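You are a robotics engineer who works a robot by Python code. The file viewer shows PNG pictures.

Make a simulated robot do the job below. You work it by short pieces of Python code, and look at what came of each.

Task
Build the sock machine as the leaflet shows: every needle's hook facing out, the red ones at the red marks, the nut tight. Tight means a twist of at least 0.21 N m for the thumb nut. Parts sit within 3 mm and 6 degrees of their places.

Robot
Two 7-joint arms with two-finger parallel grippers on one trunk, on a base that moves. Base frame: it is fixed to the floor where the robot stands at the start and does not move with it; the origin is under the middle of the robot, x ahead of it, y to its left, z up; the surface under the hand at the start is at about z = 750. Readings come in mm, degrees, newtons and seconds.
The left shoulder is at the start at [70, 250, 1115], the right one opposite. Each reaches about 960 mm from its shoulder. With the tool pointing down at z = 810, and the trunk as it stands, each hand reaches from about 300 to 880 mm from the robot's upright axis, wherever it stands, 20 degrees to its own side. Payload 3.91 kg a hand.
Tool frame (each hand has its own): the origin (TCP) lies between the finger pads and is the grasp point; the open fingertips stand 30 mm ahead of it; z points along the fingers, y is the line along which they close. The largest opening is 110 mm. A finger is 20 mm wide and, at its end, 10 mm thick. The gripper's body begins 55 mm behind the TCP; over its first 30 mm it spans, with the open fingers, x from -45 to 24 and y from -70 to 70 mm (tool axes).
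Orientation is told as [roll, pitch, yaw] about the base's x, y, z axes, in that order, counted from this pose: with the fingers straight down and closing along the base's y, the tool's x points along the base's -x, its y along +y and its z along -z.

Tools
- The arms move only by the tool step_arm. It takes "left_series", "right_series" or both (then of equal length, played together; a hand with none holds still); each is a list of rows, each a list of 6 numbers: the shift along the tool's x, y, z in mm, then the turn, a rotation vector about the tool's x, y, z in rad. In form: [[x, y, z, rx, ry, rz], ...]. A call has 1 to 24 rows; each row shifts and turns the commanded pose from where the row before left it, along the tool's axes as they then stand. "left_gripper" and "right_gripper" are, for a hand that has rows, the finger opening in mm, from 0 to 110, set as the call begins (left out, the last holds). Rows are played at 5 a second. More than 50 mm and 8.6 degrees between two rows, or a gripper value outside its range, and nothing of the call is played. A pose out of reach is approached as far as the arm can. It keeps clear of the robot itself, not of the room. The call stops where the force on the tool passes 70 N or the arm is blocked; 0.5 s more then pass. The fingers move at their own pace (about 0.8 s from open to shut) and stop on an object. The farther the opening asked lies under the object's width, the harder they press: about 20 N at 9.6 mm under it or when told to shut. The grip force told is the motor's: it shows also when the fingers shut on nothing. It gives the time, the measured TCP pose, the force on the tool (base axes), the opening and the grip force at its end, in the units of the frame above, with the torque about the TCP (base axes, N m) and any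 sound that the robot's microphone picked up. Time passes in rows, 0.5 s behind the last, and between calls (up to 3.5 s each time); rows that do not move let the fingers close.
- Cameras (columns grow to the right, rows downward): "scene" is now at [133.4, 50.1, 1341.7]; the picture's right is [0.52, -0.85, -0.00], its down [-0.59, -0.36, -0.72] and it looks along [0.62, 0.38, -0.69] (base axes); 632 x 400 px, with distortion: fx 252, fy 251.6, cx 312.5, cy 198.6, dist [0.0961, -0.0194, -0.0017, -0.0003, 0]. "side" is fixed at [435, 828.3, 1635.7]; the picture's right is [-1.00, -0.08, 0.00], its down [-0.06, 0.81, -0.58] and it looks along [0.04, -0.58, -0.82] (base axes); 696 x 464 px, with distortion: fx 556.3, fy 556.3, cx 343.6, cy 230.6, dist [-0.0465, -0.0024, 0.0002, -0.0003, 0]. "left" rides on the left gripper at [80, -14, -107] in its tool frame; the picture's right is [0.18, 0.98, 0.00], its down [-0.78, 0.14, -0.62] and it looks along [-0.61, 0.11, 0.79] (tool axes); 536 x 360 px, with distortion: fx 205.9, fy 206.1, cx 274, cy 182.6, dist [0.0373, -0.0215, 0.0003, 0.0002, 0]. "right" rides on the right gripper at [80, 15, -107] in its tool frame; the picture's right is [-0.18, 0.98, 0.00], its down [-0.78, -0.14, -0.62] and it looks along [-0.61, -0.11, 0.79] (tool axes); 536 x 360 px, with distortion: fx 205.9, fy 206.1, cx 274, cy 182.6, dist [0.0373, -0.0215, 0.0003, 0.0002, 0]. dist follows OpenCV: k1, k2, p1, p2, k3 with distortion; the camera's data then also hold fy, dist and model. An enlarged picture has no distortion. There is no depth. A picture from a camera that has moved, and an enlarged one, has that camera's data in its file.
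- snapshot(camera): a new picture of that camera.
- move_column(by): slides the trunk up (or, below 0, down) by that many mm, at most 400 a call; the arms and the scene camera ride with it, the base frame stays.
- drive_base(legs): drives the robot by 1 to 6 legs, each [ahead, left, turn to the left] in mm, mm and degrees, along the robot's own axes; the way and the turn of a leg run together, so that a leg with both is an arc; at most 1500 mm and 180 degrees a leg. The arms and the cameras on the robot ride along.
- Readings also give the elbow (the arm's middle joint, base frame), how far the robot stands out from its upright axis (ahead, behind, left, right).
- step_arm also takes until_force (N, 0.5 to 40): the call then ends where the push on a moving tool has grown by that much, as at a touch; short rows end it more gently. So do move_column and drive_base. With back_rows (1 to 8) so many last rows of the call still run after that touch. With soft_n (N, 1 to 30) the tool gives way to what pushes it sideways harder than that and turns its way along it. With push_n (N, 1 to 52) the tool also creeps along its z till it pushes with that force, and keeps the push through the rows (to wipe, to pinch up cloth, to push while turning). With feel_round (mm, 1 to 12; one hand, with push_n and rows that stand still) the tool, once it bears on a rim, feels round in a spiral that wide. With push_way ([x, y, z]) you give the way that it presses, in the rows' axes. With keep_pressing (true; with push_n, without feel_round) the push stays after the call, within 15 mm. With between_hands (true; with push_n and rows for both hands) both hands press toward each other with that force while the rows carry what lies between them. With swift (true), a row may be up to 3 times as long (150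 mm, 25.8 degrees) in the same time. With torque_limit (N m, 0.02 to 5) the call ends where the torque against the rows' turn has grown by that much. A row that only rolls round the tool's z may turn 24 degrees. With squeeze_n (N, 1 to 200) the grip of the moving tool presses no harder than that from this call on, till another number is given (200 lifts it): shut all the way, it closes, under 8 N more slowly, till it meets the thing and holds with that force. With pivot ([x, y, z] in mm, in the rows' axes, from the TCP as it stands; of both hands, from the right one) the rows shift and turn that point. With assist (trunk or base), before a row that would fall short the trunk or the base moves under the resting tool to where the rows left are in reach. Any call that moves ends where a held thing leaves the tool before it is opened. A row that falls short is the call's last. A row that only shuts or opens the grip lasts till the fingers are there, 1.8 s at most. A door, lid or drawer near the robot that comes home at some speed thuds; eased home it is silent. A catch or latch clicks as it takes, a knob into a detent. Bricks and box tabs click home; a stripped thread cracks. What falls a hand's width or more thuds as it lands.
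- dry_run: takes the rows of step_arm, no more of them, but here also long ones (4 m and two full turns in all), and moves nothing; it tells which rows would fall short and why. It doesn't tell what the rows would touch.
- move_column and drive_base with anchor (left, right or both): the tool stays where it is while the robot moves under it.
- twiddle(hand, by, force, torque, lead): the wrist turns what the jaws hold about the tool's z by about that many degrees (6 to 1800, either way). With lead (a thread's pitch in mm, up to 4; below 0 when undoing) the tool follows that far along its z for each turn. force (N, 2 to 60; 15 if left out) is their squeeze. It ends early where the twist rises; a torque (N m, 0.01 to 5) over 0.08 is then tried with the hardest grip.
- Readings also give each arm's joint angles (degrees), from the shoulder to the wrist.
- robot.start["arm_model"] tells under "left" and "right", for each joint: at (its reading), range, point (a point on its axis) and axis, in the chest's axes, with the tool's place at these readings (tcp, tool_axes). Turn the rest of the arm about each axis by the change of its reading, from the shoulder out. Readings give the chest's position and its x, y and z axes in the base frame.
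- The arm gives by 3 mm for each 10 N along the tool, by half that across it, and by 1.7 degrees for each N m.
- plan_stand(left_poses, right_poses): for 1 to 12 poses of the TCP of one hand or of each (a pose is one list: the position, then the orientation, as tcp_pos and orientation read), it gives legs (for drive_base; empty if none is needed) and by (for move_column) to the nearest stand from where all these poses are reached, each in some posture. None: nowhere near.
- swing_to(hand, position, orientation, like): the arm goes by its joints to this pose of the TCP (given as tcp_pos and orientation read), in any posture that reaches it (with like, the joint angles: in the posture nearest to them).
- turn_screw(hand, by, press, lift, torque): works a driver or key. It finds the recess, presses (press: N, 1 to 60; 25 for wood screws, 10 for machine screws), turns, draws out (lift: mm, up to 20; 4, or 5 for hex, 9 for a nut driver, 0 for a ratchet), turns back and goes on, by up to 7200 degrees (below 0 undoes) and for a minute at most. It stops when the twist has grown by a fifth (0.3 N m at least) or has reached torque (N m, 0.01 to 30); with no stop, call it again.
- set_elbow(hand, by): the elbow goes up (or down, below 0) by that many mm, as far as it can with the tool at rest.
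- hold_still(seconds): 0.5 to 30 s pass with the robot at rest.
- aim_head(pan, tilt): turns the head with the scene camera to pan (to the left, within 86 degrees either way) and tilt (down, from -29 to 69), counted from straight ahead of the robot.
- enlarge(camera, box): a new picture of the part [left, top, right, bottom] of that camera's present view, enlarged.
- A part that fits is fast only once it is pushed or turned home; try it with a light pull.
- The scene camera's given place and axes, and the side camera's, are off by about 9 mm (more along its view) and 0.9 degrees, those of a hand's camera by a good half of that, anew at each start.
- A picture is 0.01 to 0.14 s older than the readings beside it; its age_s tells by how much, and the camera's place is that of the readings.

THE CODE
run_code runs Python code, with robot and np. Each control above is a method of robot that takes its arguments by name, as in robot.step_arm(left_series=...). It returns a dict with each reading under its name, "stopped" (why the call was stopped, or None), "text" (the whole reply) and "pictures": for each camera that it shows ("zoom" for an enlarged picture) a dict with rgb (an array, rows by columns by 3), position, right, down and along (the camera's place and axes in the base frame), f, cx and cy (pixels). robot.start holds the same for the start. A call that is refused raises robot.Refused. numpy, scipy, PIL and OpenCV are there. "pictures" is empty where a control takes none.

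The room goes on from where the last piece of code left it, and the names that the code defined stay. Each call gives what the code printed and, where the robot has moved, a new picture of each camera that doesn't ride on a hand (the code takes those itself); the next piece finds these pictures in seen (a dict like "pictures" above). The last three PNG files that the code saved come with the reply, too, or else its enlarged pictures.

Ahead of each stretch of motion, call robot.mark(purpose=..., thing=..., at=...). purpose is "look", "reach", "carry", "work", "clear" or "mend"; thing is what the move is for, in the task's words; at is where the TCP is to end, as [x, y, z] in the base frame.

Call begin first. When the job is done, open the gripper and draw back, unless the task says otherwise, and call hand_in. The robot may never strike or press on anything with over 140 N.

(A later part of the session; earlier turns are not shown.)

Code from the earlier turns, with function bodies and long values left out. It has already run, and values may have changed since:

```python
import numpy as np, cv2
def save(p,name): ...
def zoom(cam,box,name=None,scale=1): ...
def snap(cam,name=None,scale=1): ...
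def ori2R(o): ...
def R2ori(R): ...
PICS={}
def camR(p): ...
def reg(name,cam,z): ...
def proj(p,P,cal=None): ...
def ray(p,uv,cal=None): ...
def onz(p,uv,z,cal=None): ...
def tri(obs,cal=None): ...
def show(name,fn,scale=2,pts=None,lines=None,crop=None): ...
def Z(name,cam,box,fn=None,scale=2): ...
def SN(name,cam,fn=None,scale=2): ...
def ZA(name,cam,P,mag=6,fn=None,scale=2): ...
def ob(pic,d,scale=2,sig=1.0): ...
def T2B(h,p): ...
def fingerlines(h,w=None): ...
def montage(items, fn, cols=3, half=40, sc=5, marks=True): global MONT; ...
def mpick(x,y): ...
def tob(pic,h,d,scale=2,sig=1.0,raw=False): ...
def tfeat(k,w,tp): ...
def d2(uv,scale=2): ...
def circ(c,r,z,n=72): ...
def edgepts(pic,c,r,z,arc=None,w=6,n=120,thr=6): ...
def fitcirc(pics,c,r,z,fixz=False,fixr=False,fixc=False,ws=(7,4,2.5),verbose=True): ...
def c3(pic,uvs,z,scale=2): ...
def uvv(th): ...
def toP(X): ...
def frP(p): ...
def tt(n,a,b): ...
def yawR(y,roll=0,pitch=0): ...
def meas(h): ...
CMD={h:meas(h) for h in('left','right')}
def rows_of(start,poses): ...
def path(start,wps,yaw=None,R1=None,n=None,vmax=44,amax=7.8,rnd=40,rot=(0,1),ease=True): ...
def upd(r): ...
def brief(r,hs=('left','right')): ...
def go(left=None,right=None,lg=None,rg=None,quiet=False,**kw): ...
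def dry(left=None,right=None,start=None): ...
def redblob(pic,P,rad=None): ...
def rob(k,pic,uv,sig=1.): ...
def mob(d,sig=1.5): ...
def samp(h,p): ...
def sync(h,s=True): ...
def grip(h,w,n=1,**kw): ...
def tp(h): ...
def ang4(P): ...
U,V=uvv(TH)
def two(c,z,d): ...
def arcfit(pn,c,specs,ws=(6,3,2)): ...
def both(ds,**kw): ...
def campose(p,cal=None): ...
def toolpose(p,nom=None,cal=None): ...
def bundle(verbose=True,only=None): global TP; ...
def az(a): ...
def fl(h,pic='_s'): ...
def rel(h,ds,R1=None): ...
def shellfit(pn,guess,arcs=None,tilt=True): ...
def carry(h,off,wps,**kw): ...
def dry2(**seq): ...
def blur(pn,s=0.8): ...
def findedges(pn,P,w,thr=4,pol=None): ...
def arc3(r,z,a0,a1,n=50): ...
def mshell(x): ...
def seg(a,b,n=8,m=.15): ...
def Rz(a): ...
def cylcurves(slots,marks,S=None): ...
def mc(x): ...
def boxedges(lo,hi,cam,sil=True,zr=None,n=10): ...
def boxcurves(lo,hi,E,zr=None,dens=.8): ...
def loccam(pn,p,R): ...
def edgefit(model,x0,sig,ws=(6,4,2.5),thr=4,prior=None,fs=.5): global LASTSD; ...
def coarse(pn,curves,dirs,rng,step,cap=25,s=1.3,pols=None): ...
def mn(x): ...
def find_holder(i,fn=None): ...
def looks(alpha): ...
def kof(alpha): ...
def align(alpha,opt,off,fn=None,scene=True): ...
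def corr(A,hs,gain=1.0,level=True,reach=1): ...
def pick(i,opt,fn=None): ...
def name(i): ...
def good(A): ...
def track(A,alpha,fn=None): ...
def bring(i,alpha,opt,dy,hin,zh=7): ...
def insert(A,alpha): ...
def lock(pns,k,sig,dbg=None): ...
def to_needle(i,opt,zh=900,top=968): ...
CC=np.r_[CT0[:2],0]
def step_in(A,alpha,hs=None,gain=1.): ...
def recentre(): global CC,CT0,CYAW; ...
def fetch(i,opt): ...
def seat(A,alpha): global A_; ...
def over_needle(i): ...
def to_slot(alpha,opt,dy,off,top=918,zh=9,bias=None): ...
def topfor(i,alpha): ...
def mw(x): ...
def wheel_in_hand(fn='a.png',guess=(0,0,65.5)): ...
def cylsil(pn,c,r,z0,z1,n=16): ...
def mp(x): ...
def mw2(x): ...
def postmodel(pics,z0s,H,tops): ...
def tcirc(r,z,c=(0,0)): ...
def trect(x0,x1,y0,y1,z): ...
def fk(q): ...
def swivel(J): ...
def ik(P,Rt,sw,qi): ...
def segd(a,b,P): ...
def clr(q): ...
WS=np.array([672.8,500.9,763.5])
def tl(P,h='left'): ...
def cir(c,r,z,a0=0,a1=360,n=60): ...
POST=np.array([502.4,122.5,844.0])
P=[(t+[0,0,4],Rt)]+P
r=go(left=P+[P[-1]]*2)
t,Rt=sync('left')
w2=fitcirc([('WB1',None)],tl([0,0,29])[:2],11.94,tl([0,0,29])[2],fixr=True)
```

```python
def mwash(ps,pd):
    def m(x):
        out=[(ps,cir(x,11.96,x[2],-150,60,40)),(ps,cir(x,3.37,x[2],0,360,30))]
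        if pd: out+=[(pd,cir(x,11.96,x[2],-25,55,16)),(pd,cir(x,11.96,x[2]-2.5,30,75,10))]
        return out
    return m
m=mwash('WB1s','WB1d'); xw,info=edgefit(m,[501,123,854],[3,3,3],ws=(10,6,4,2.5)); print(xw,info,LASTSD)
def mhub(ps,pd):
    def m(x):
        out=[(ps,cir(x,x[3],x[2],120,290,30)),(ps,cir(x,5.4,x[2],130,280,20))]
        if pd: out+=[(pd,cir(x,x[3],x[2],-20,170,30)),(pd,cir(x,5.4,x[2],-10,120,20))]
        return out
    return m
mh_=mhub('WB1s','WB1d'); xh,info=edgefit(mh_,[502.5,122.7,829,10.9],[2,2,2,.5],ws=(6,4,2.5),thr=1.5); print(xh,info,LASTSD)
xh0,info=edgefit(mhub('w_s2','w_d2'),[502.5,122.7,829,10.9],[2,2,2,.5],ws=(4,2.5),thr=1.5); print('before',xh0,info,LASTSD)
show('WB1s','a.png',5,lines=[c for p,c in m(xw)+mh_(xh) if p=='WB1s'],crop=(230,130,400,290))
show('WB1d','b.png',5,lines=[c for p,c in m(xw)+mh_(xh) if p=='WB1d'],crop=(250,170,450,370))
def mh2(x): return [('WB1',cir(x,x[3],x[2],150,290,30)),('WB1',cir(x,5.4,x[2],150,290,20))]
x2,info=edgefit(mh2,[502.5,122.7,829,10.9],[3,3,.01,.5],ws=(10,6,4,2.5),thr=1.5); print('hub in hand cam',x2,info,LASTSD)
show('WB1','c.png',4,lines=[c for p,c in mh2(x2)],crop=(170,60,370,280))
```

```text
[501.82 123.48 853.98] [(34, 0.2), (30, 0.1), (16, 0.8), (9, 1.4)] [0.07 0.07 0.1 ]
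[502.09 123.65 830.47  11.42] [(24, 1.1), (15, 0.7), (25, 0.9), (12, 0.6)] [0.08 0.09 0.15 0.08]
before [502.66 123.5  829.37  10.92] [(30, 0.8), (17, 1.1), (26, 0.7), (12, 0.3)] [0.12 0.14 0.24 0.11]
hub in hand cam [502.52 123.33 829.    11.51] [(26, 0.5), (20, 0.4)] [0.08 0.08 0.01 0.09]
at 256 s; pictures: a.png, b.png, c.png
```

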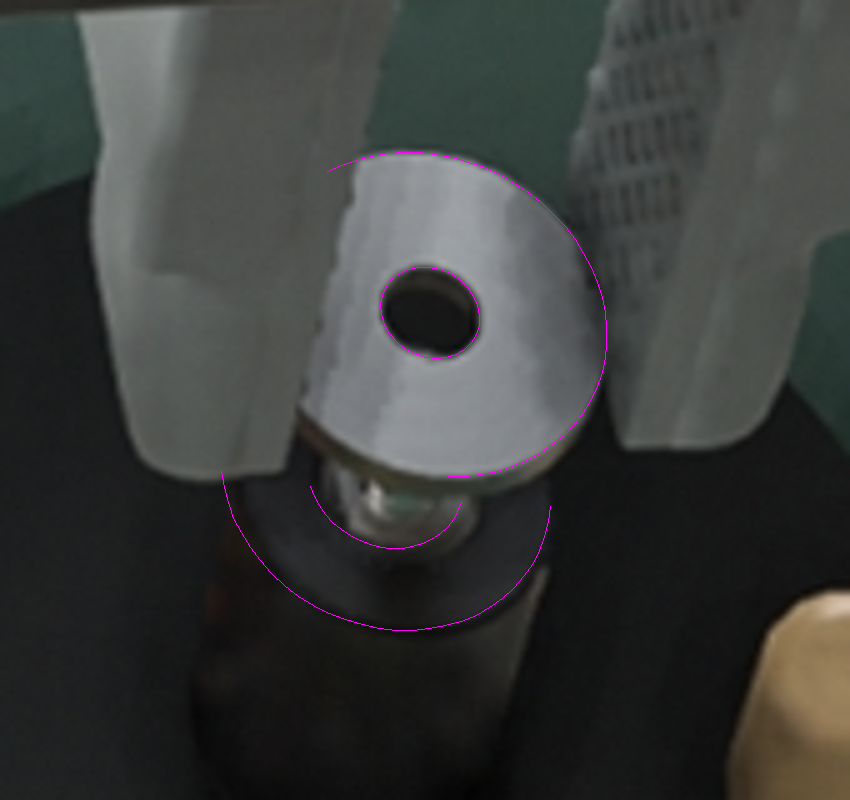

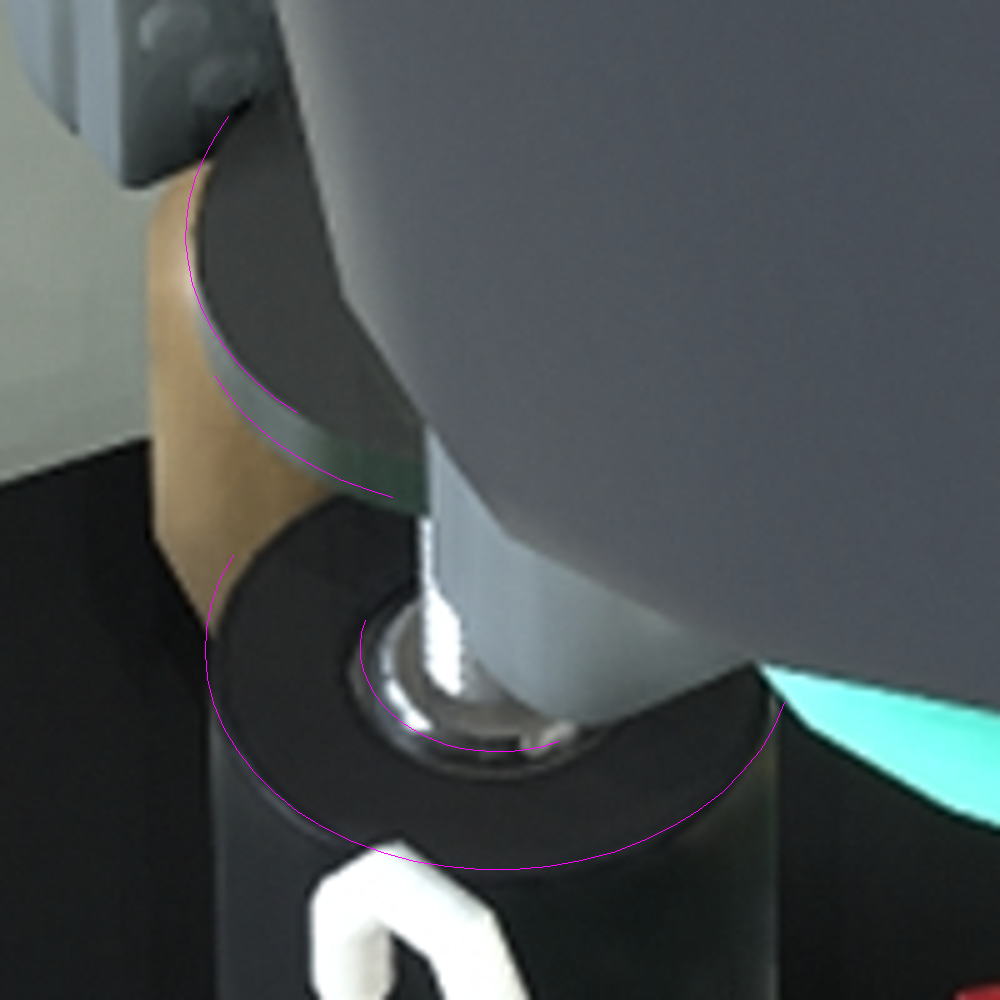

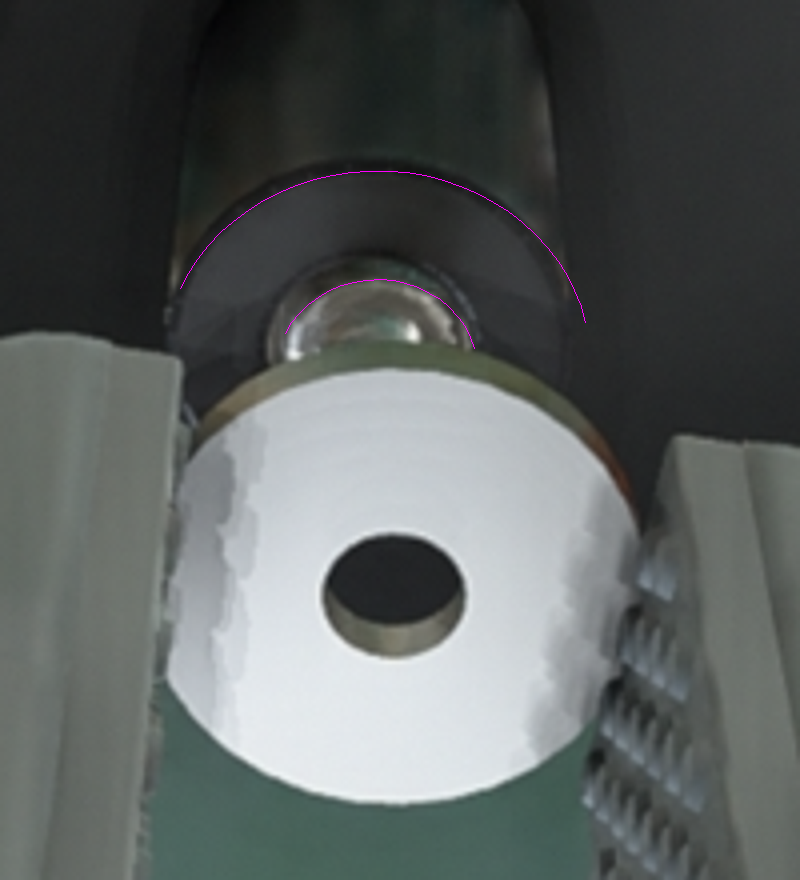

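```python
def ortho(pn,c,z,half=14,res=.1):
    g=np.arange(-half,half,res); X,Y=np.meshgrid(g+c[0],g+c[1]); uv=proj(pn,np.c_[X.ravel(),Y.ravel(),np.full(X.size,z)]).astype(np.float32)
    return cv2.remap(PICS[pn]['rgb'],uv[:,0].reshape(X.shape),uv[:,1].reshape(X.shape),cv2.INTER_CUBIC)
def shift(pa,pb,c,z,half=12,res=.1,m=30):
    A=ortho(pa,c,z,half,res).astype(np.float32); B=ortho(pb,c,z,half+m*res,res).astype(np.float32)
    r=cv2.matchTemplate(B,A,cv2.TM_CCOEFF_NORMED); j,i=np.unravel_index(r.argmax(),r.shape); return np.array([i-m,j-m])*res,round(float(r.max()),2)
kn=POST-34.5*V
print('knob',shift('w_s2','WB1s',kn,815), 'side hub',shift('w_d2','WB1d',POST+[25,10,0],795))
for a in (-69.6,-99.6,-129.6): print(shift('w_s2','WB1s',CC[:2]+47*az(a)[:2],880,8))
def dsp(uv,crop,s): return ((uv[0]+.5)/s-.5+crop[0],(uv[1]+.5)/s-.5+crop[1])
cd=(250,170)
a=onz('WB1d',dsp((197,235),cd,5),854); b=onz('WB1d',dsp((212,655),cd,5),829); c=onz('WB1d',dsp((778,690),cd,5),829); d=onz('WB1d',dsp((420,560),cd,5),838)
print('side: washer extreme',a,'hub',b,c,(b+c)/2,'stud edge',d)
ch=(170,60)
a=onz('WB1',dsp((168,330),ch,4),829); b=onz('WB1',dsp((571,330),ch,4),829); print('hand cam hub',a,b,(a+b)/2,np.linalg.norm(a-b))
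a=onz('WB1',dsp((266,345),ch,4),829); b=onz('WB1',dsp((480,345),ch,4),829); c=onz('WB1',dsp((372,252),ch,4),829); print('bore',a,b,(a+b)/2,np.linalg.norm(a-b),c, c+5.7*az(45))
print('washer hand cam',w2)
```

```text
knob (array([-0.2, -0.1]), 0.99) side hub (array([-0.1,  0.1]), 0.91)
(array([-0.1, -0.1]), 0.98)
(array([-0.1, -0.1]), 0.98)
(array([-0.1, -0.1]), 0.94)
side: washer extreme [513.3  124.58 854.  ] hub [513.32 123.64 829.  ] [491.26 123.71 829.  ] [502.29 123.67 829.  ] stud edge [504.87 126.11 838.  ]
hand cam hub [508.7  113.68 829.  ] [493.42 128.86 829.  ] [501.06 121.27 829.  ] 21.539659156020406
bore [505.62 117.98 829.  ] [497.48 126.07 829.  ] [501.55 122.03 829.  ] 11.47347988459428 [497.8  118.17 829.  ] [501.83 122.2  829.  ]
washer hand cam [501.08 122.91 854.33  11.94]
at 256 s; pictures: none, as the robot has not moved
```

```python
t,Rt=CMD['left']; d=np.array([.7,-.85,-6.0])
r=go(left=[(t+d*[1,1,.6],Rt),(t+d,Rt),(t+d,Rt)])
t,Rt=sync('left')
ZA('WB2','left',tl([0,0,33]),6,'a.png',2.4); ZA('WB2s','scene',POST+[0,0,0],16,'b.png'); ZA('WB2d','side',POST+[0,0,0],14,'c.png')
```

```text
t 257.7
 l p [502.9, 124.4, 876.1] o [0.0, -0.3, 35.3] F [-0.2, 0.1, 0.0] T [0.02, 0.03, 0.03] w 21.8 g 13.4 cmd-err [ 1.24  2.5  -0.9 ] j [91, 29, -123, 107, 79, -59, 116] elb [428, 432, 1262]
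 left joints allow a turn about the tool's z of: [290.0, -60.0]
at 258 s; pictures: scene, side, a.png, b.png, c.png
```

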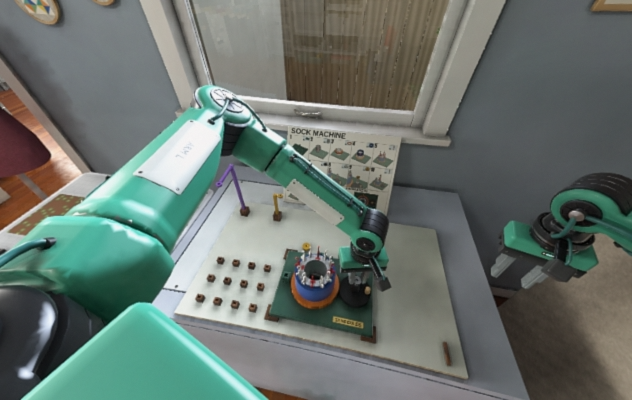

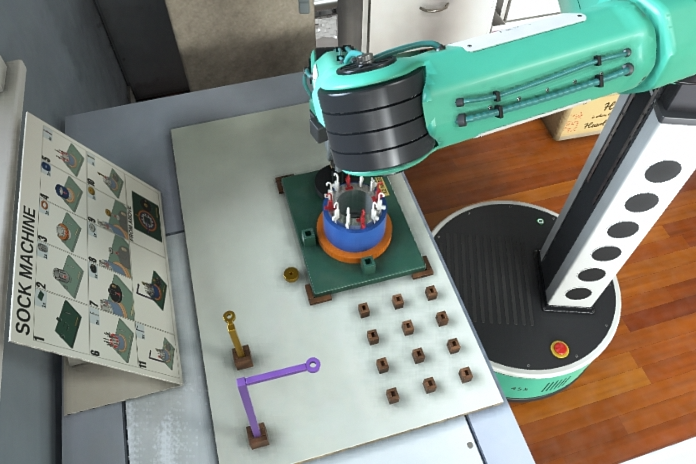

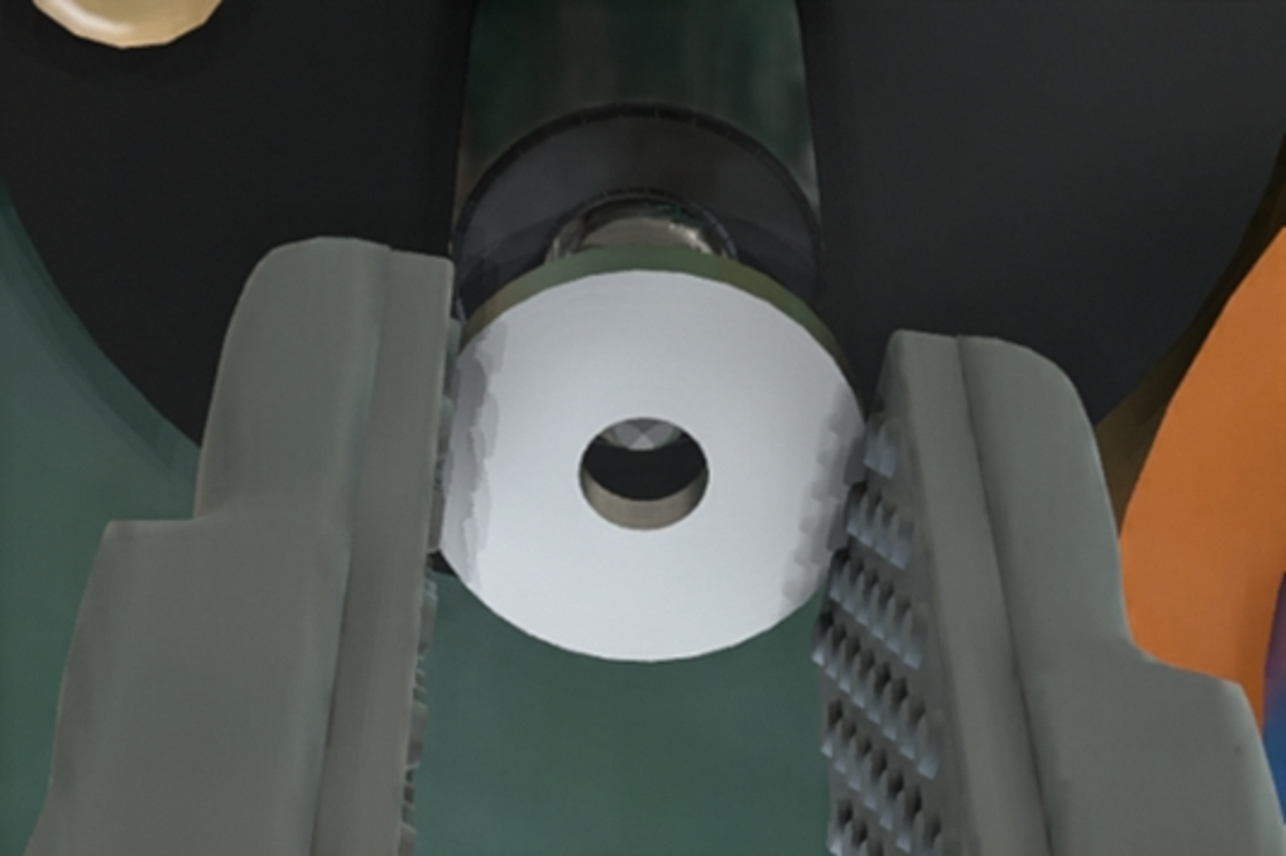

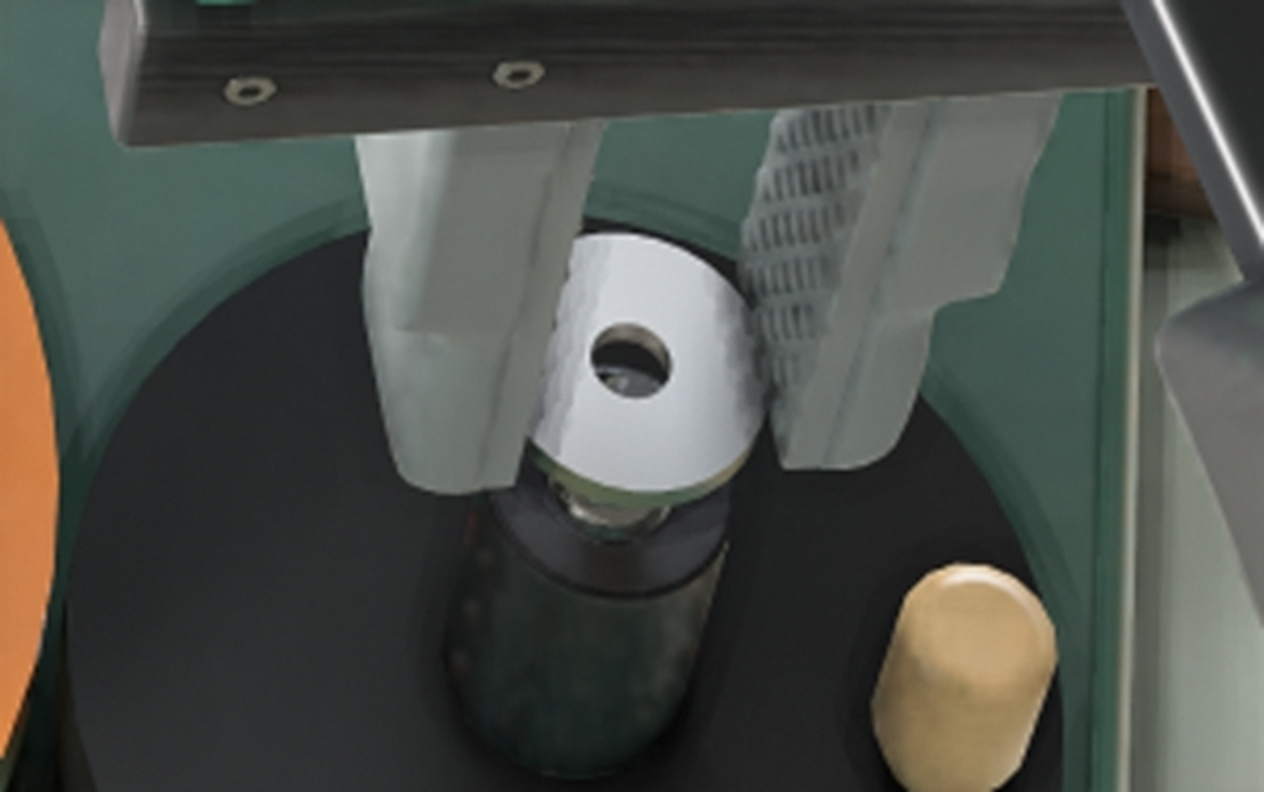

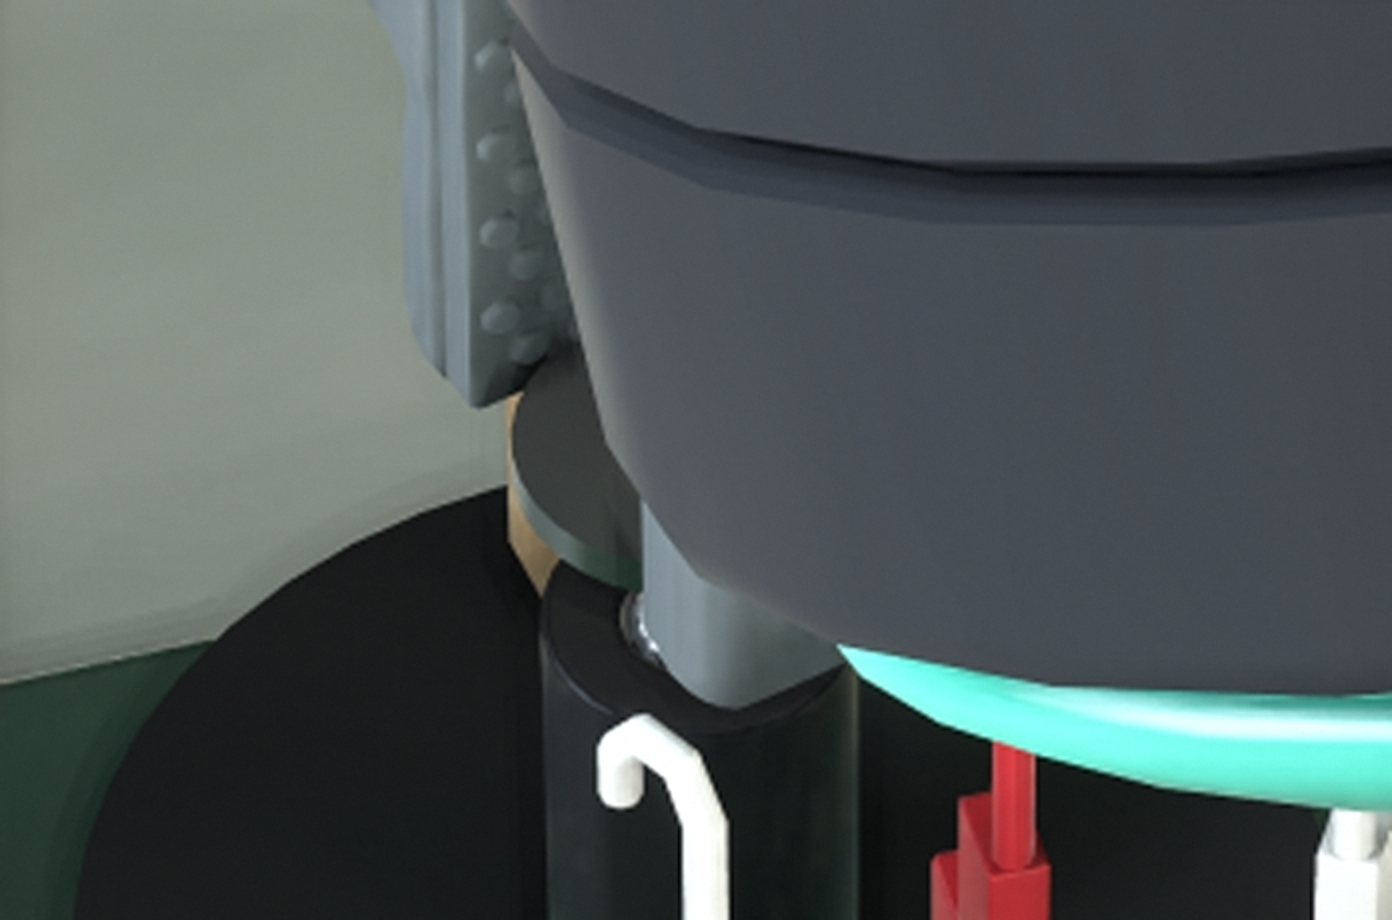

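```python
print('knob',shift('w_s2','WB2s',kn,815))
xs=fitcirc(['WB2s'],[502.5,122.8],3.37,847.7,fixz=True,ws=(10,6,4)); 
a=onz('WB2d',d2((511,440)),847.7); print('side washer x',a[0]-11.96, 'hub',(onz('WB2d',d2((541,630)),829)+onz('WB2d',d2((858,650)),829))/2)
w2=fitcirc(['WB2'],tl([0,0,29])[:2],11.94,tl([0,0,29])[2],fixr=True); zt=w2[2]
for gap in (3,3.7,4.5):
    a=onz('WB2',d2((643,450),2.4),zt-gap); print(gap,'far edge of stud in tool',Rt.T@(a-w2[:3]))
for hz in (zt-18,zt-19):
    a=onz('WB2',d2((451,250),2.4),hz); b=onz('WB2',d2((822,260),2.4),hz); c=onz('WB2',d2((638,103),2.4),hz); e=onz('WB2',d2((640,189),2.4),hz)
    print(hz,Rt.T@((a+b)/2-w2[:3]),np.linalg.norm(a-b),Rt.T@(c-w2[:3]),Rt.T@(e-w2[:3]))
show('WB2s','a.png',4,lines=[cir(POST,2,844),cir(POST,2.9,843),cir(xs,3.37,847.7)],crop=(250,120,390,250))
```

```text
knob (array([-0.2, -0.1]), 0.98)
circle c [503.44 123.7 ] z 847.70 r 3.46 med 0.02 n 120
side washer x 502.9537496851486 hub [502.19 125.63 829.  ]
circle c [502.77 123.4 ] z 847.99 r 11.94 med 0.05 n 101
3 far edge of stud in tool [-0.26  0.05  3.  ]
3.7 far edge of stud in tool [-0.67  0.13  3.7 ]
4.5 far edge of stud in tool [-1.15  0.22  4.51]
829.9919603622599 [ 3.47 -0.91 17.98] 21.09074739794871 [12.57 -2.45 17.94] [ 7.52 -1.44 17.96]
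828.9919603622599 [ 2.96 -0.82 18.98] 21.229739864822676 [12.12 -2.37 18.94] [ 7.04 -1.35 18.96]
at 258 s; pictures: a.png
```

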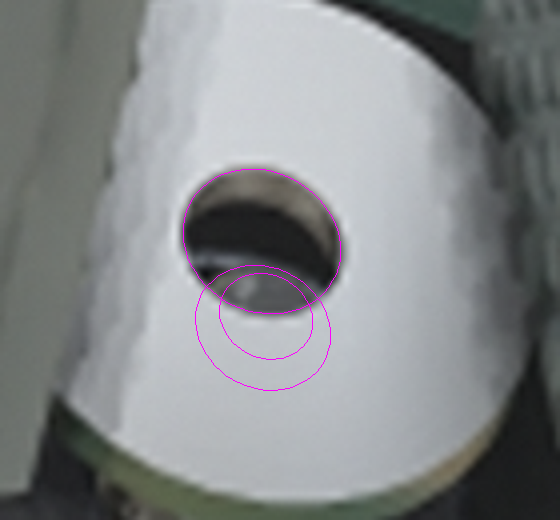

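```python
d=np.array([-.75,-1.0,0])
P=[(t+d+[0,0,-z],Rt) for z in (0.3,.6,1.4,2.2,3.0,4,6,9,12,14,15.3,16.3,17.2,18,18.8)]
r=go(left=P,until_force=3)
t,Rt=sync('left')
ZA('WB3','left',tl([0,0,30]),6,'a.png',2.4); ZA('WB3s','scene',POST+[0,0,-8],12,'b.png'); ZA('WB3d','side',POST+[0,0,-8],12,'c.png')
```

```text
t 261.0 STOP stopped in row 14 (left hand): the force on the tool changed by as much as was asked; the commanded pose now lies on the row's line, as far along as the tool got
 l p [503.3, 122.4, 860.8] o [0.0, -0.3, 35.3] F [-0.5, -0.7, -0.4] T [0.02, -0.01, 0.0] w 21.8 g 13.7 cmd-err [1.47 0.13 3.39] j [89, 29, -123, 106, 78, -58, 117] elb [428, 428, 1253]
 left joints allow a turn about the tool's z of: [290.0, -60.0]
 stopped in row 14 (left hand): the force on the tool changed by as much as was asked; the commanded pose now lies on the row's line, as far along as the tool got
at 261 s; pictures: scene, side, a.png, b.png, c.png
```

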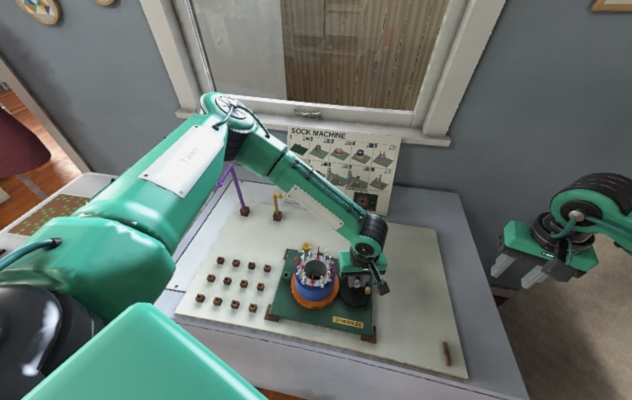

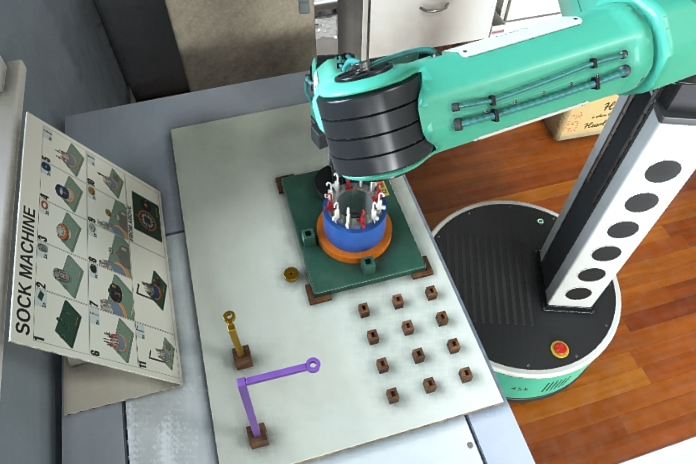

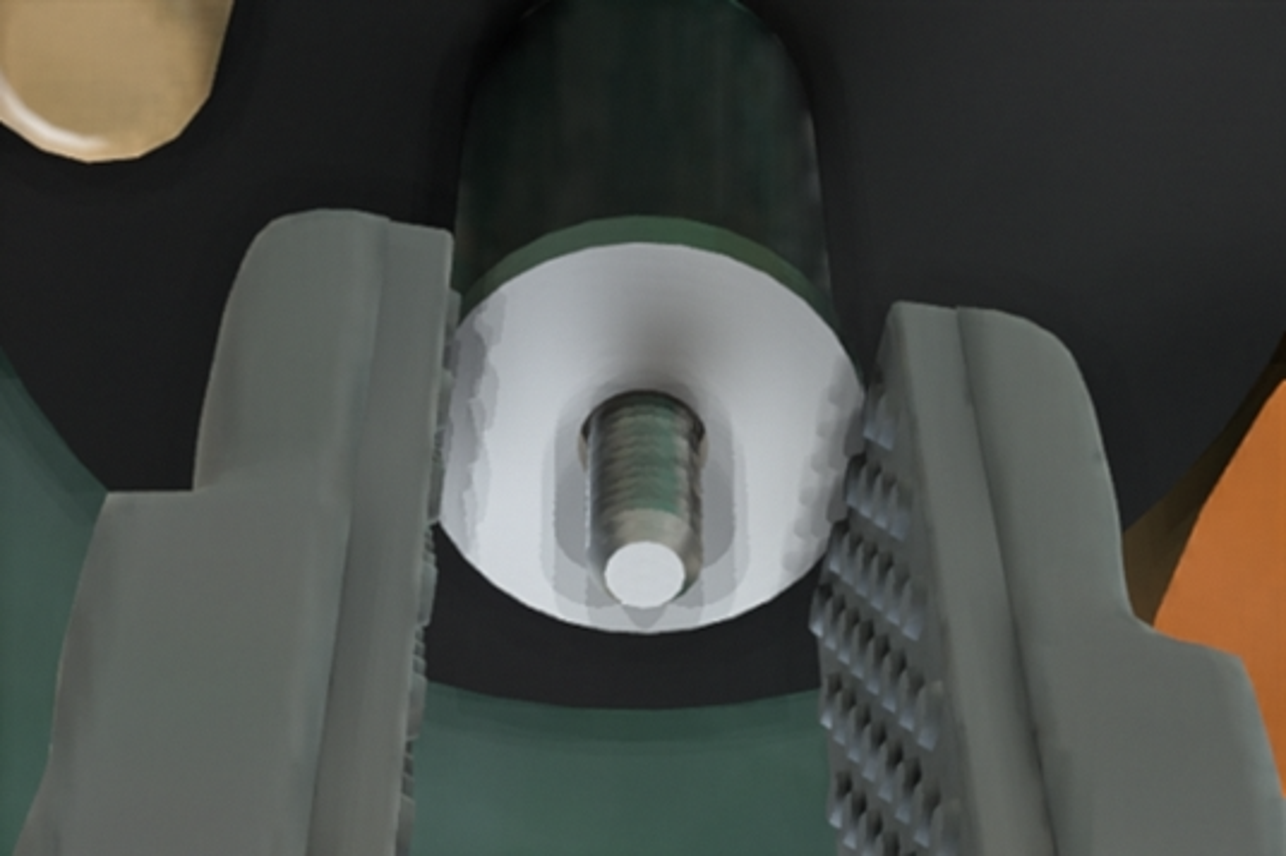

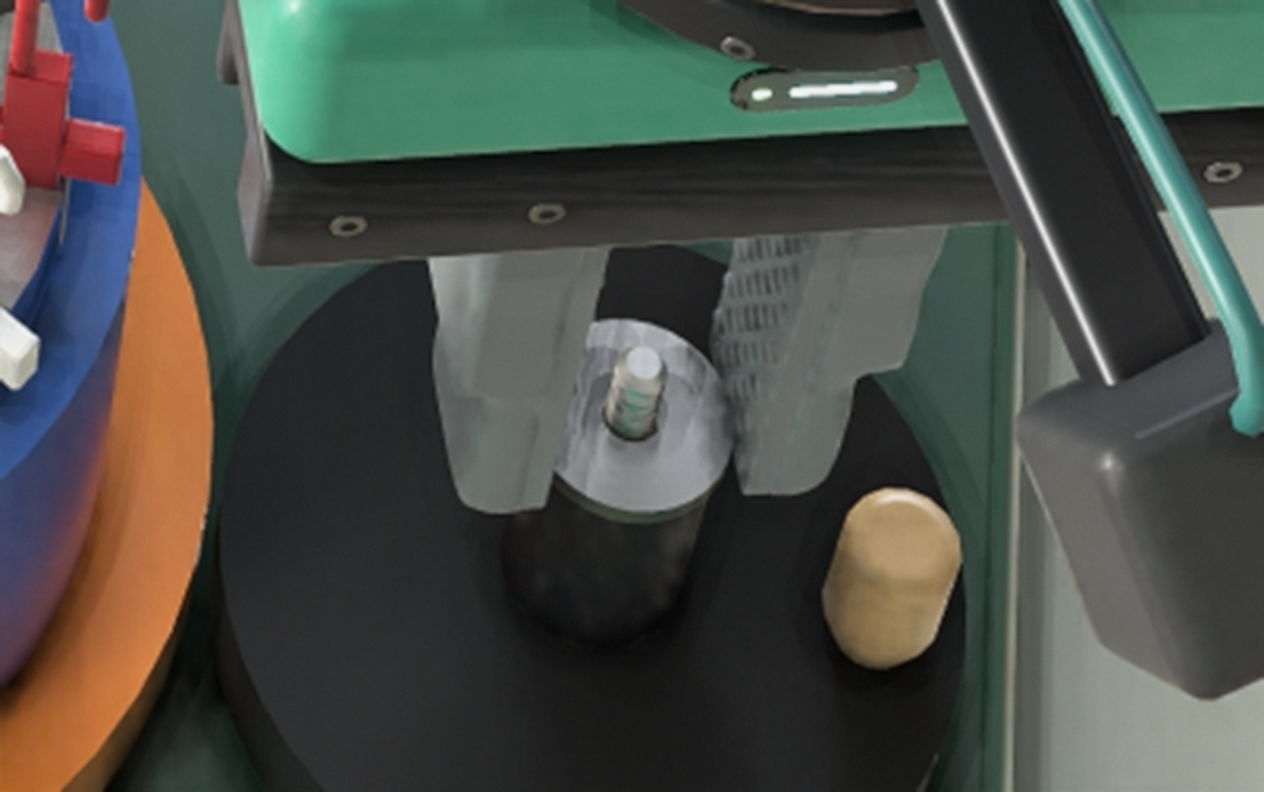

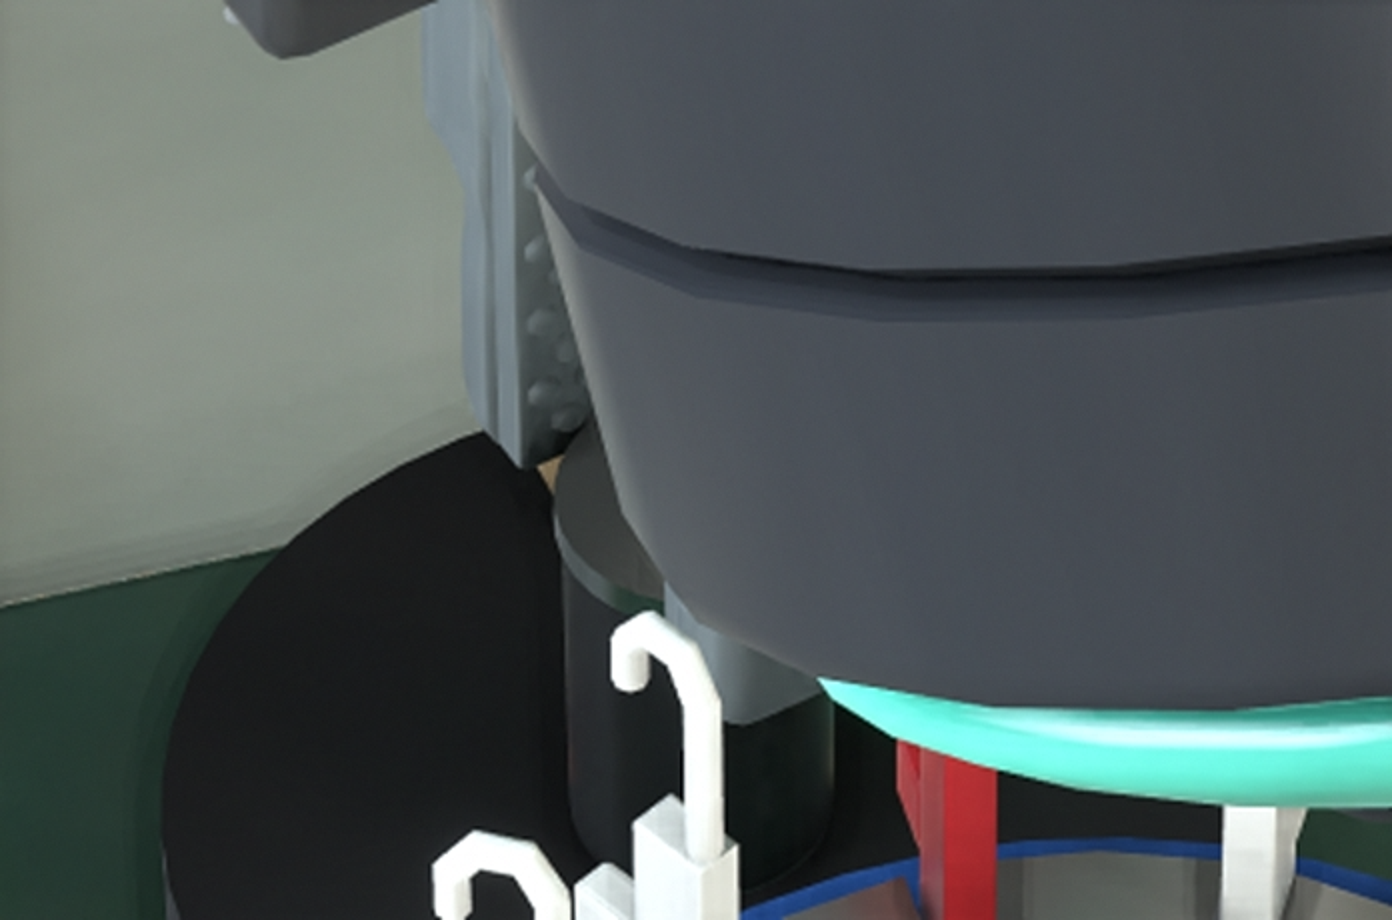

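```python
ZA('TH1','left',tl([0,0,22]),14,'a.png',2)
ZA('NU_s','scene',[568,329,770],8,'b.png'); ZA('NU_d','side',[568,329,770],8,'c.png')
```

```text
at 261 s; pictures: a.png, b.png, c.png
```

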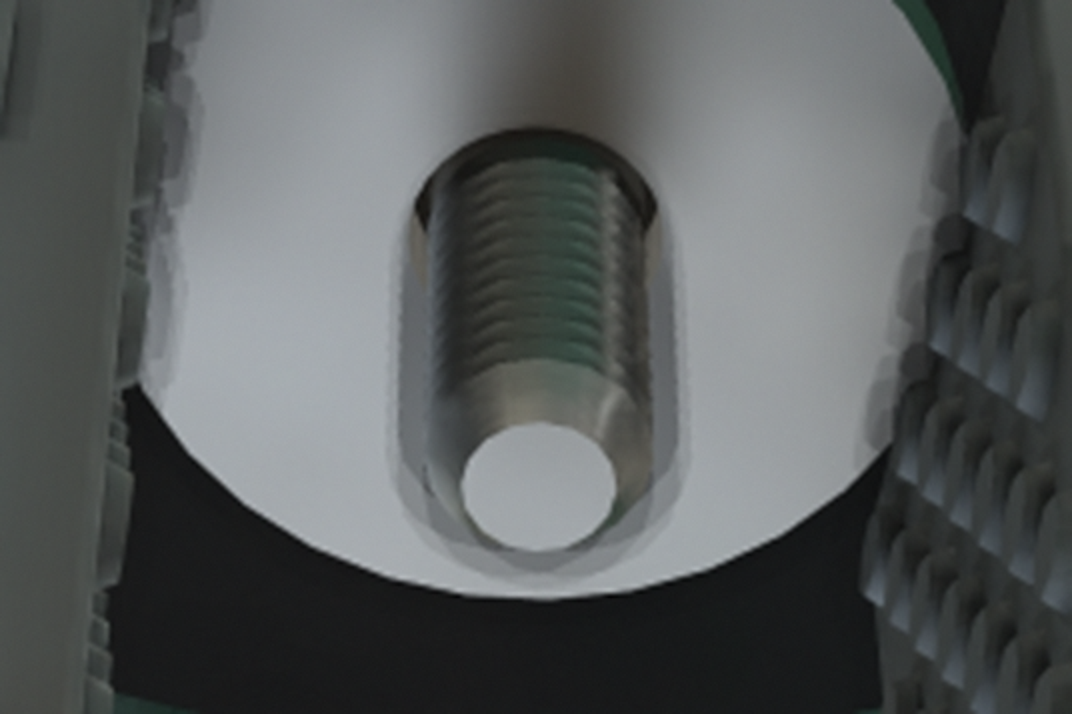

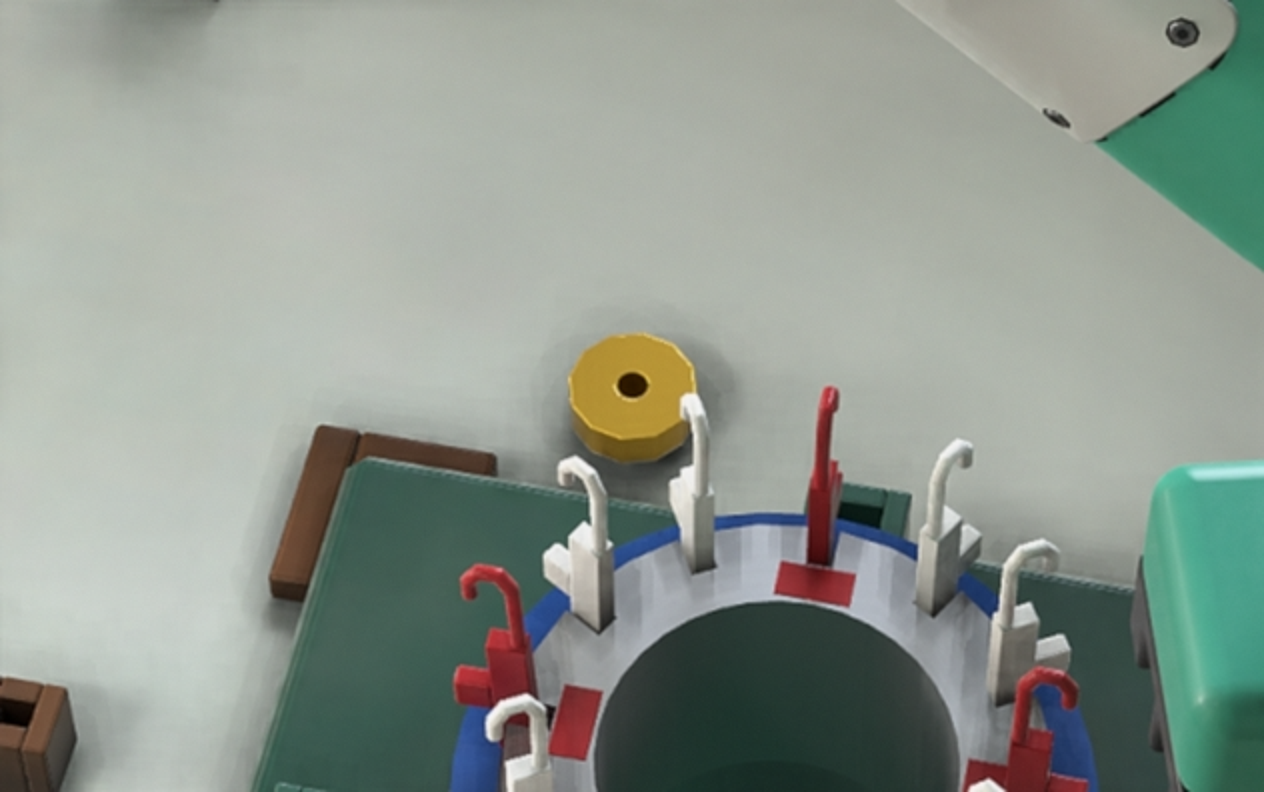

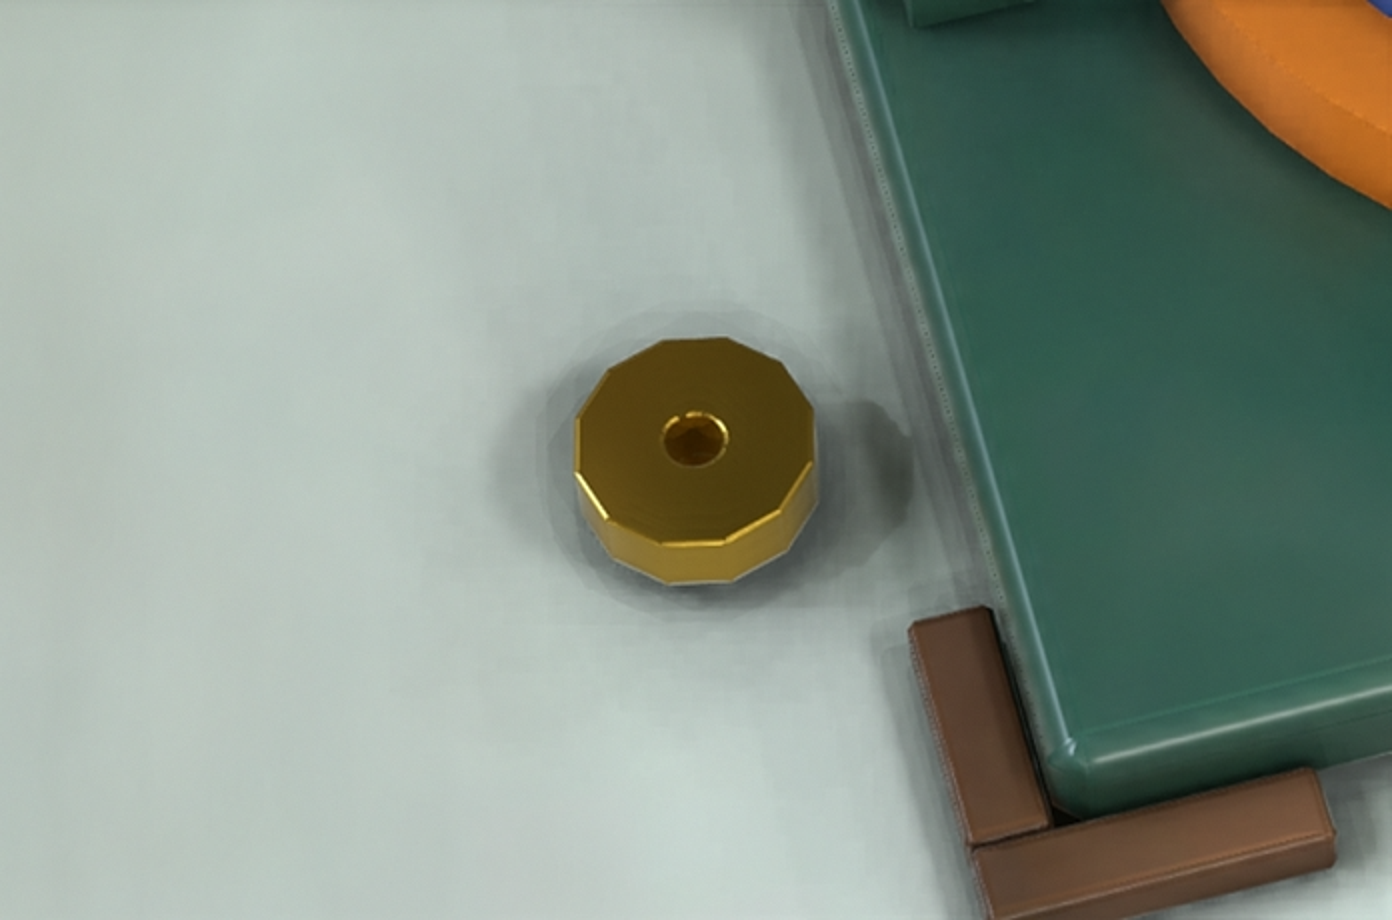

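```python
def gon(c,ap,z,ph,ks=range(12),n=4):
    R=ap/np.cos(np.pi/12); return [seg(np.r_[c[:2]+R*az(ph+30*k-15)[:2],z],np.r_[c[:2]+R*az(ph+30*k+15)[:2],z],n,.2) for k in ks]
def mnut(x):
    c=np.array(x[:2]); out=[('NU_d',s) for s in gon(c,x[3],x[2],x[4],[0,6,7,8,9,10,11])]+[('NU_d',s) for s in gon(c,x[3],x[2]-x[5],x[4],[2,3,4])]
    out+=[('NU_s',s) for s in gon(c,x[3],x[2],x[4],[0,1,2,3,4,11,10])]+[('NU_s',s) for s in gon(c,x[3],x[2]-x[5],x[4],[6,7,5])]
    return out
c0,e=tri([('NU_d',d2((695,439))),('NU_s',d2((632,385)))]); print(c0,e)
xn,info=edgefit(mnut,[*c0,13.5,3,9],[2,2,2,1,10,4],ws=(8,5,3,2)); print(xn,info,LASTSD)
show('NU_d','a.png',5,lines=[c for p,c in mnut(xn) if p=='NU_d'],crop=(260,150,440,310))
show('NU_s','b.png',6,lines=[c for p,c in mnut(xn) if p=='NU_s'],crop=(260,150,380,250))
for uv in [(909,627),(985,607),(972,843)]: print(toP(onz('NU_d',d2(uv),771)))
print(toP(onz('NU_d',d2((930,250)),778.5)),toP(xn[:3]))
```

```text
[567.98 329.05 774.79] [0.24, 0.24]
[568.02 329.06 774.27  13.51   7.32   8.99] [(0, -1), (4, 0.1), (4, 0.1), (4, 0.1), (4, 0.0), (4, 0.1), (4, 0.1), (4, 0.8), (4, 0.1), (4, 0.2), (4, 0.3), (4, 0.5), (4, 0.3), (4, 0.3), (4, 0.5), (4, 1.1), (4, 0.7), (3, 1.3), (4, 1.2), (4, 1.1)] [0.09 0.1  0.29 0.1  1.48 0.44]
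[114.97  82.85 771.  ]
[106.16  82.67 771.  ]
[114.63 111.29 771.  ]
[101.74  39.74 778.5 ] [133.09  54.47 774.27]
at 261 s; pictures: a.png, b.png
```

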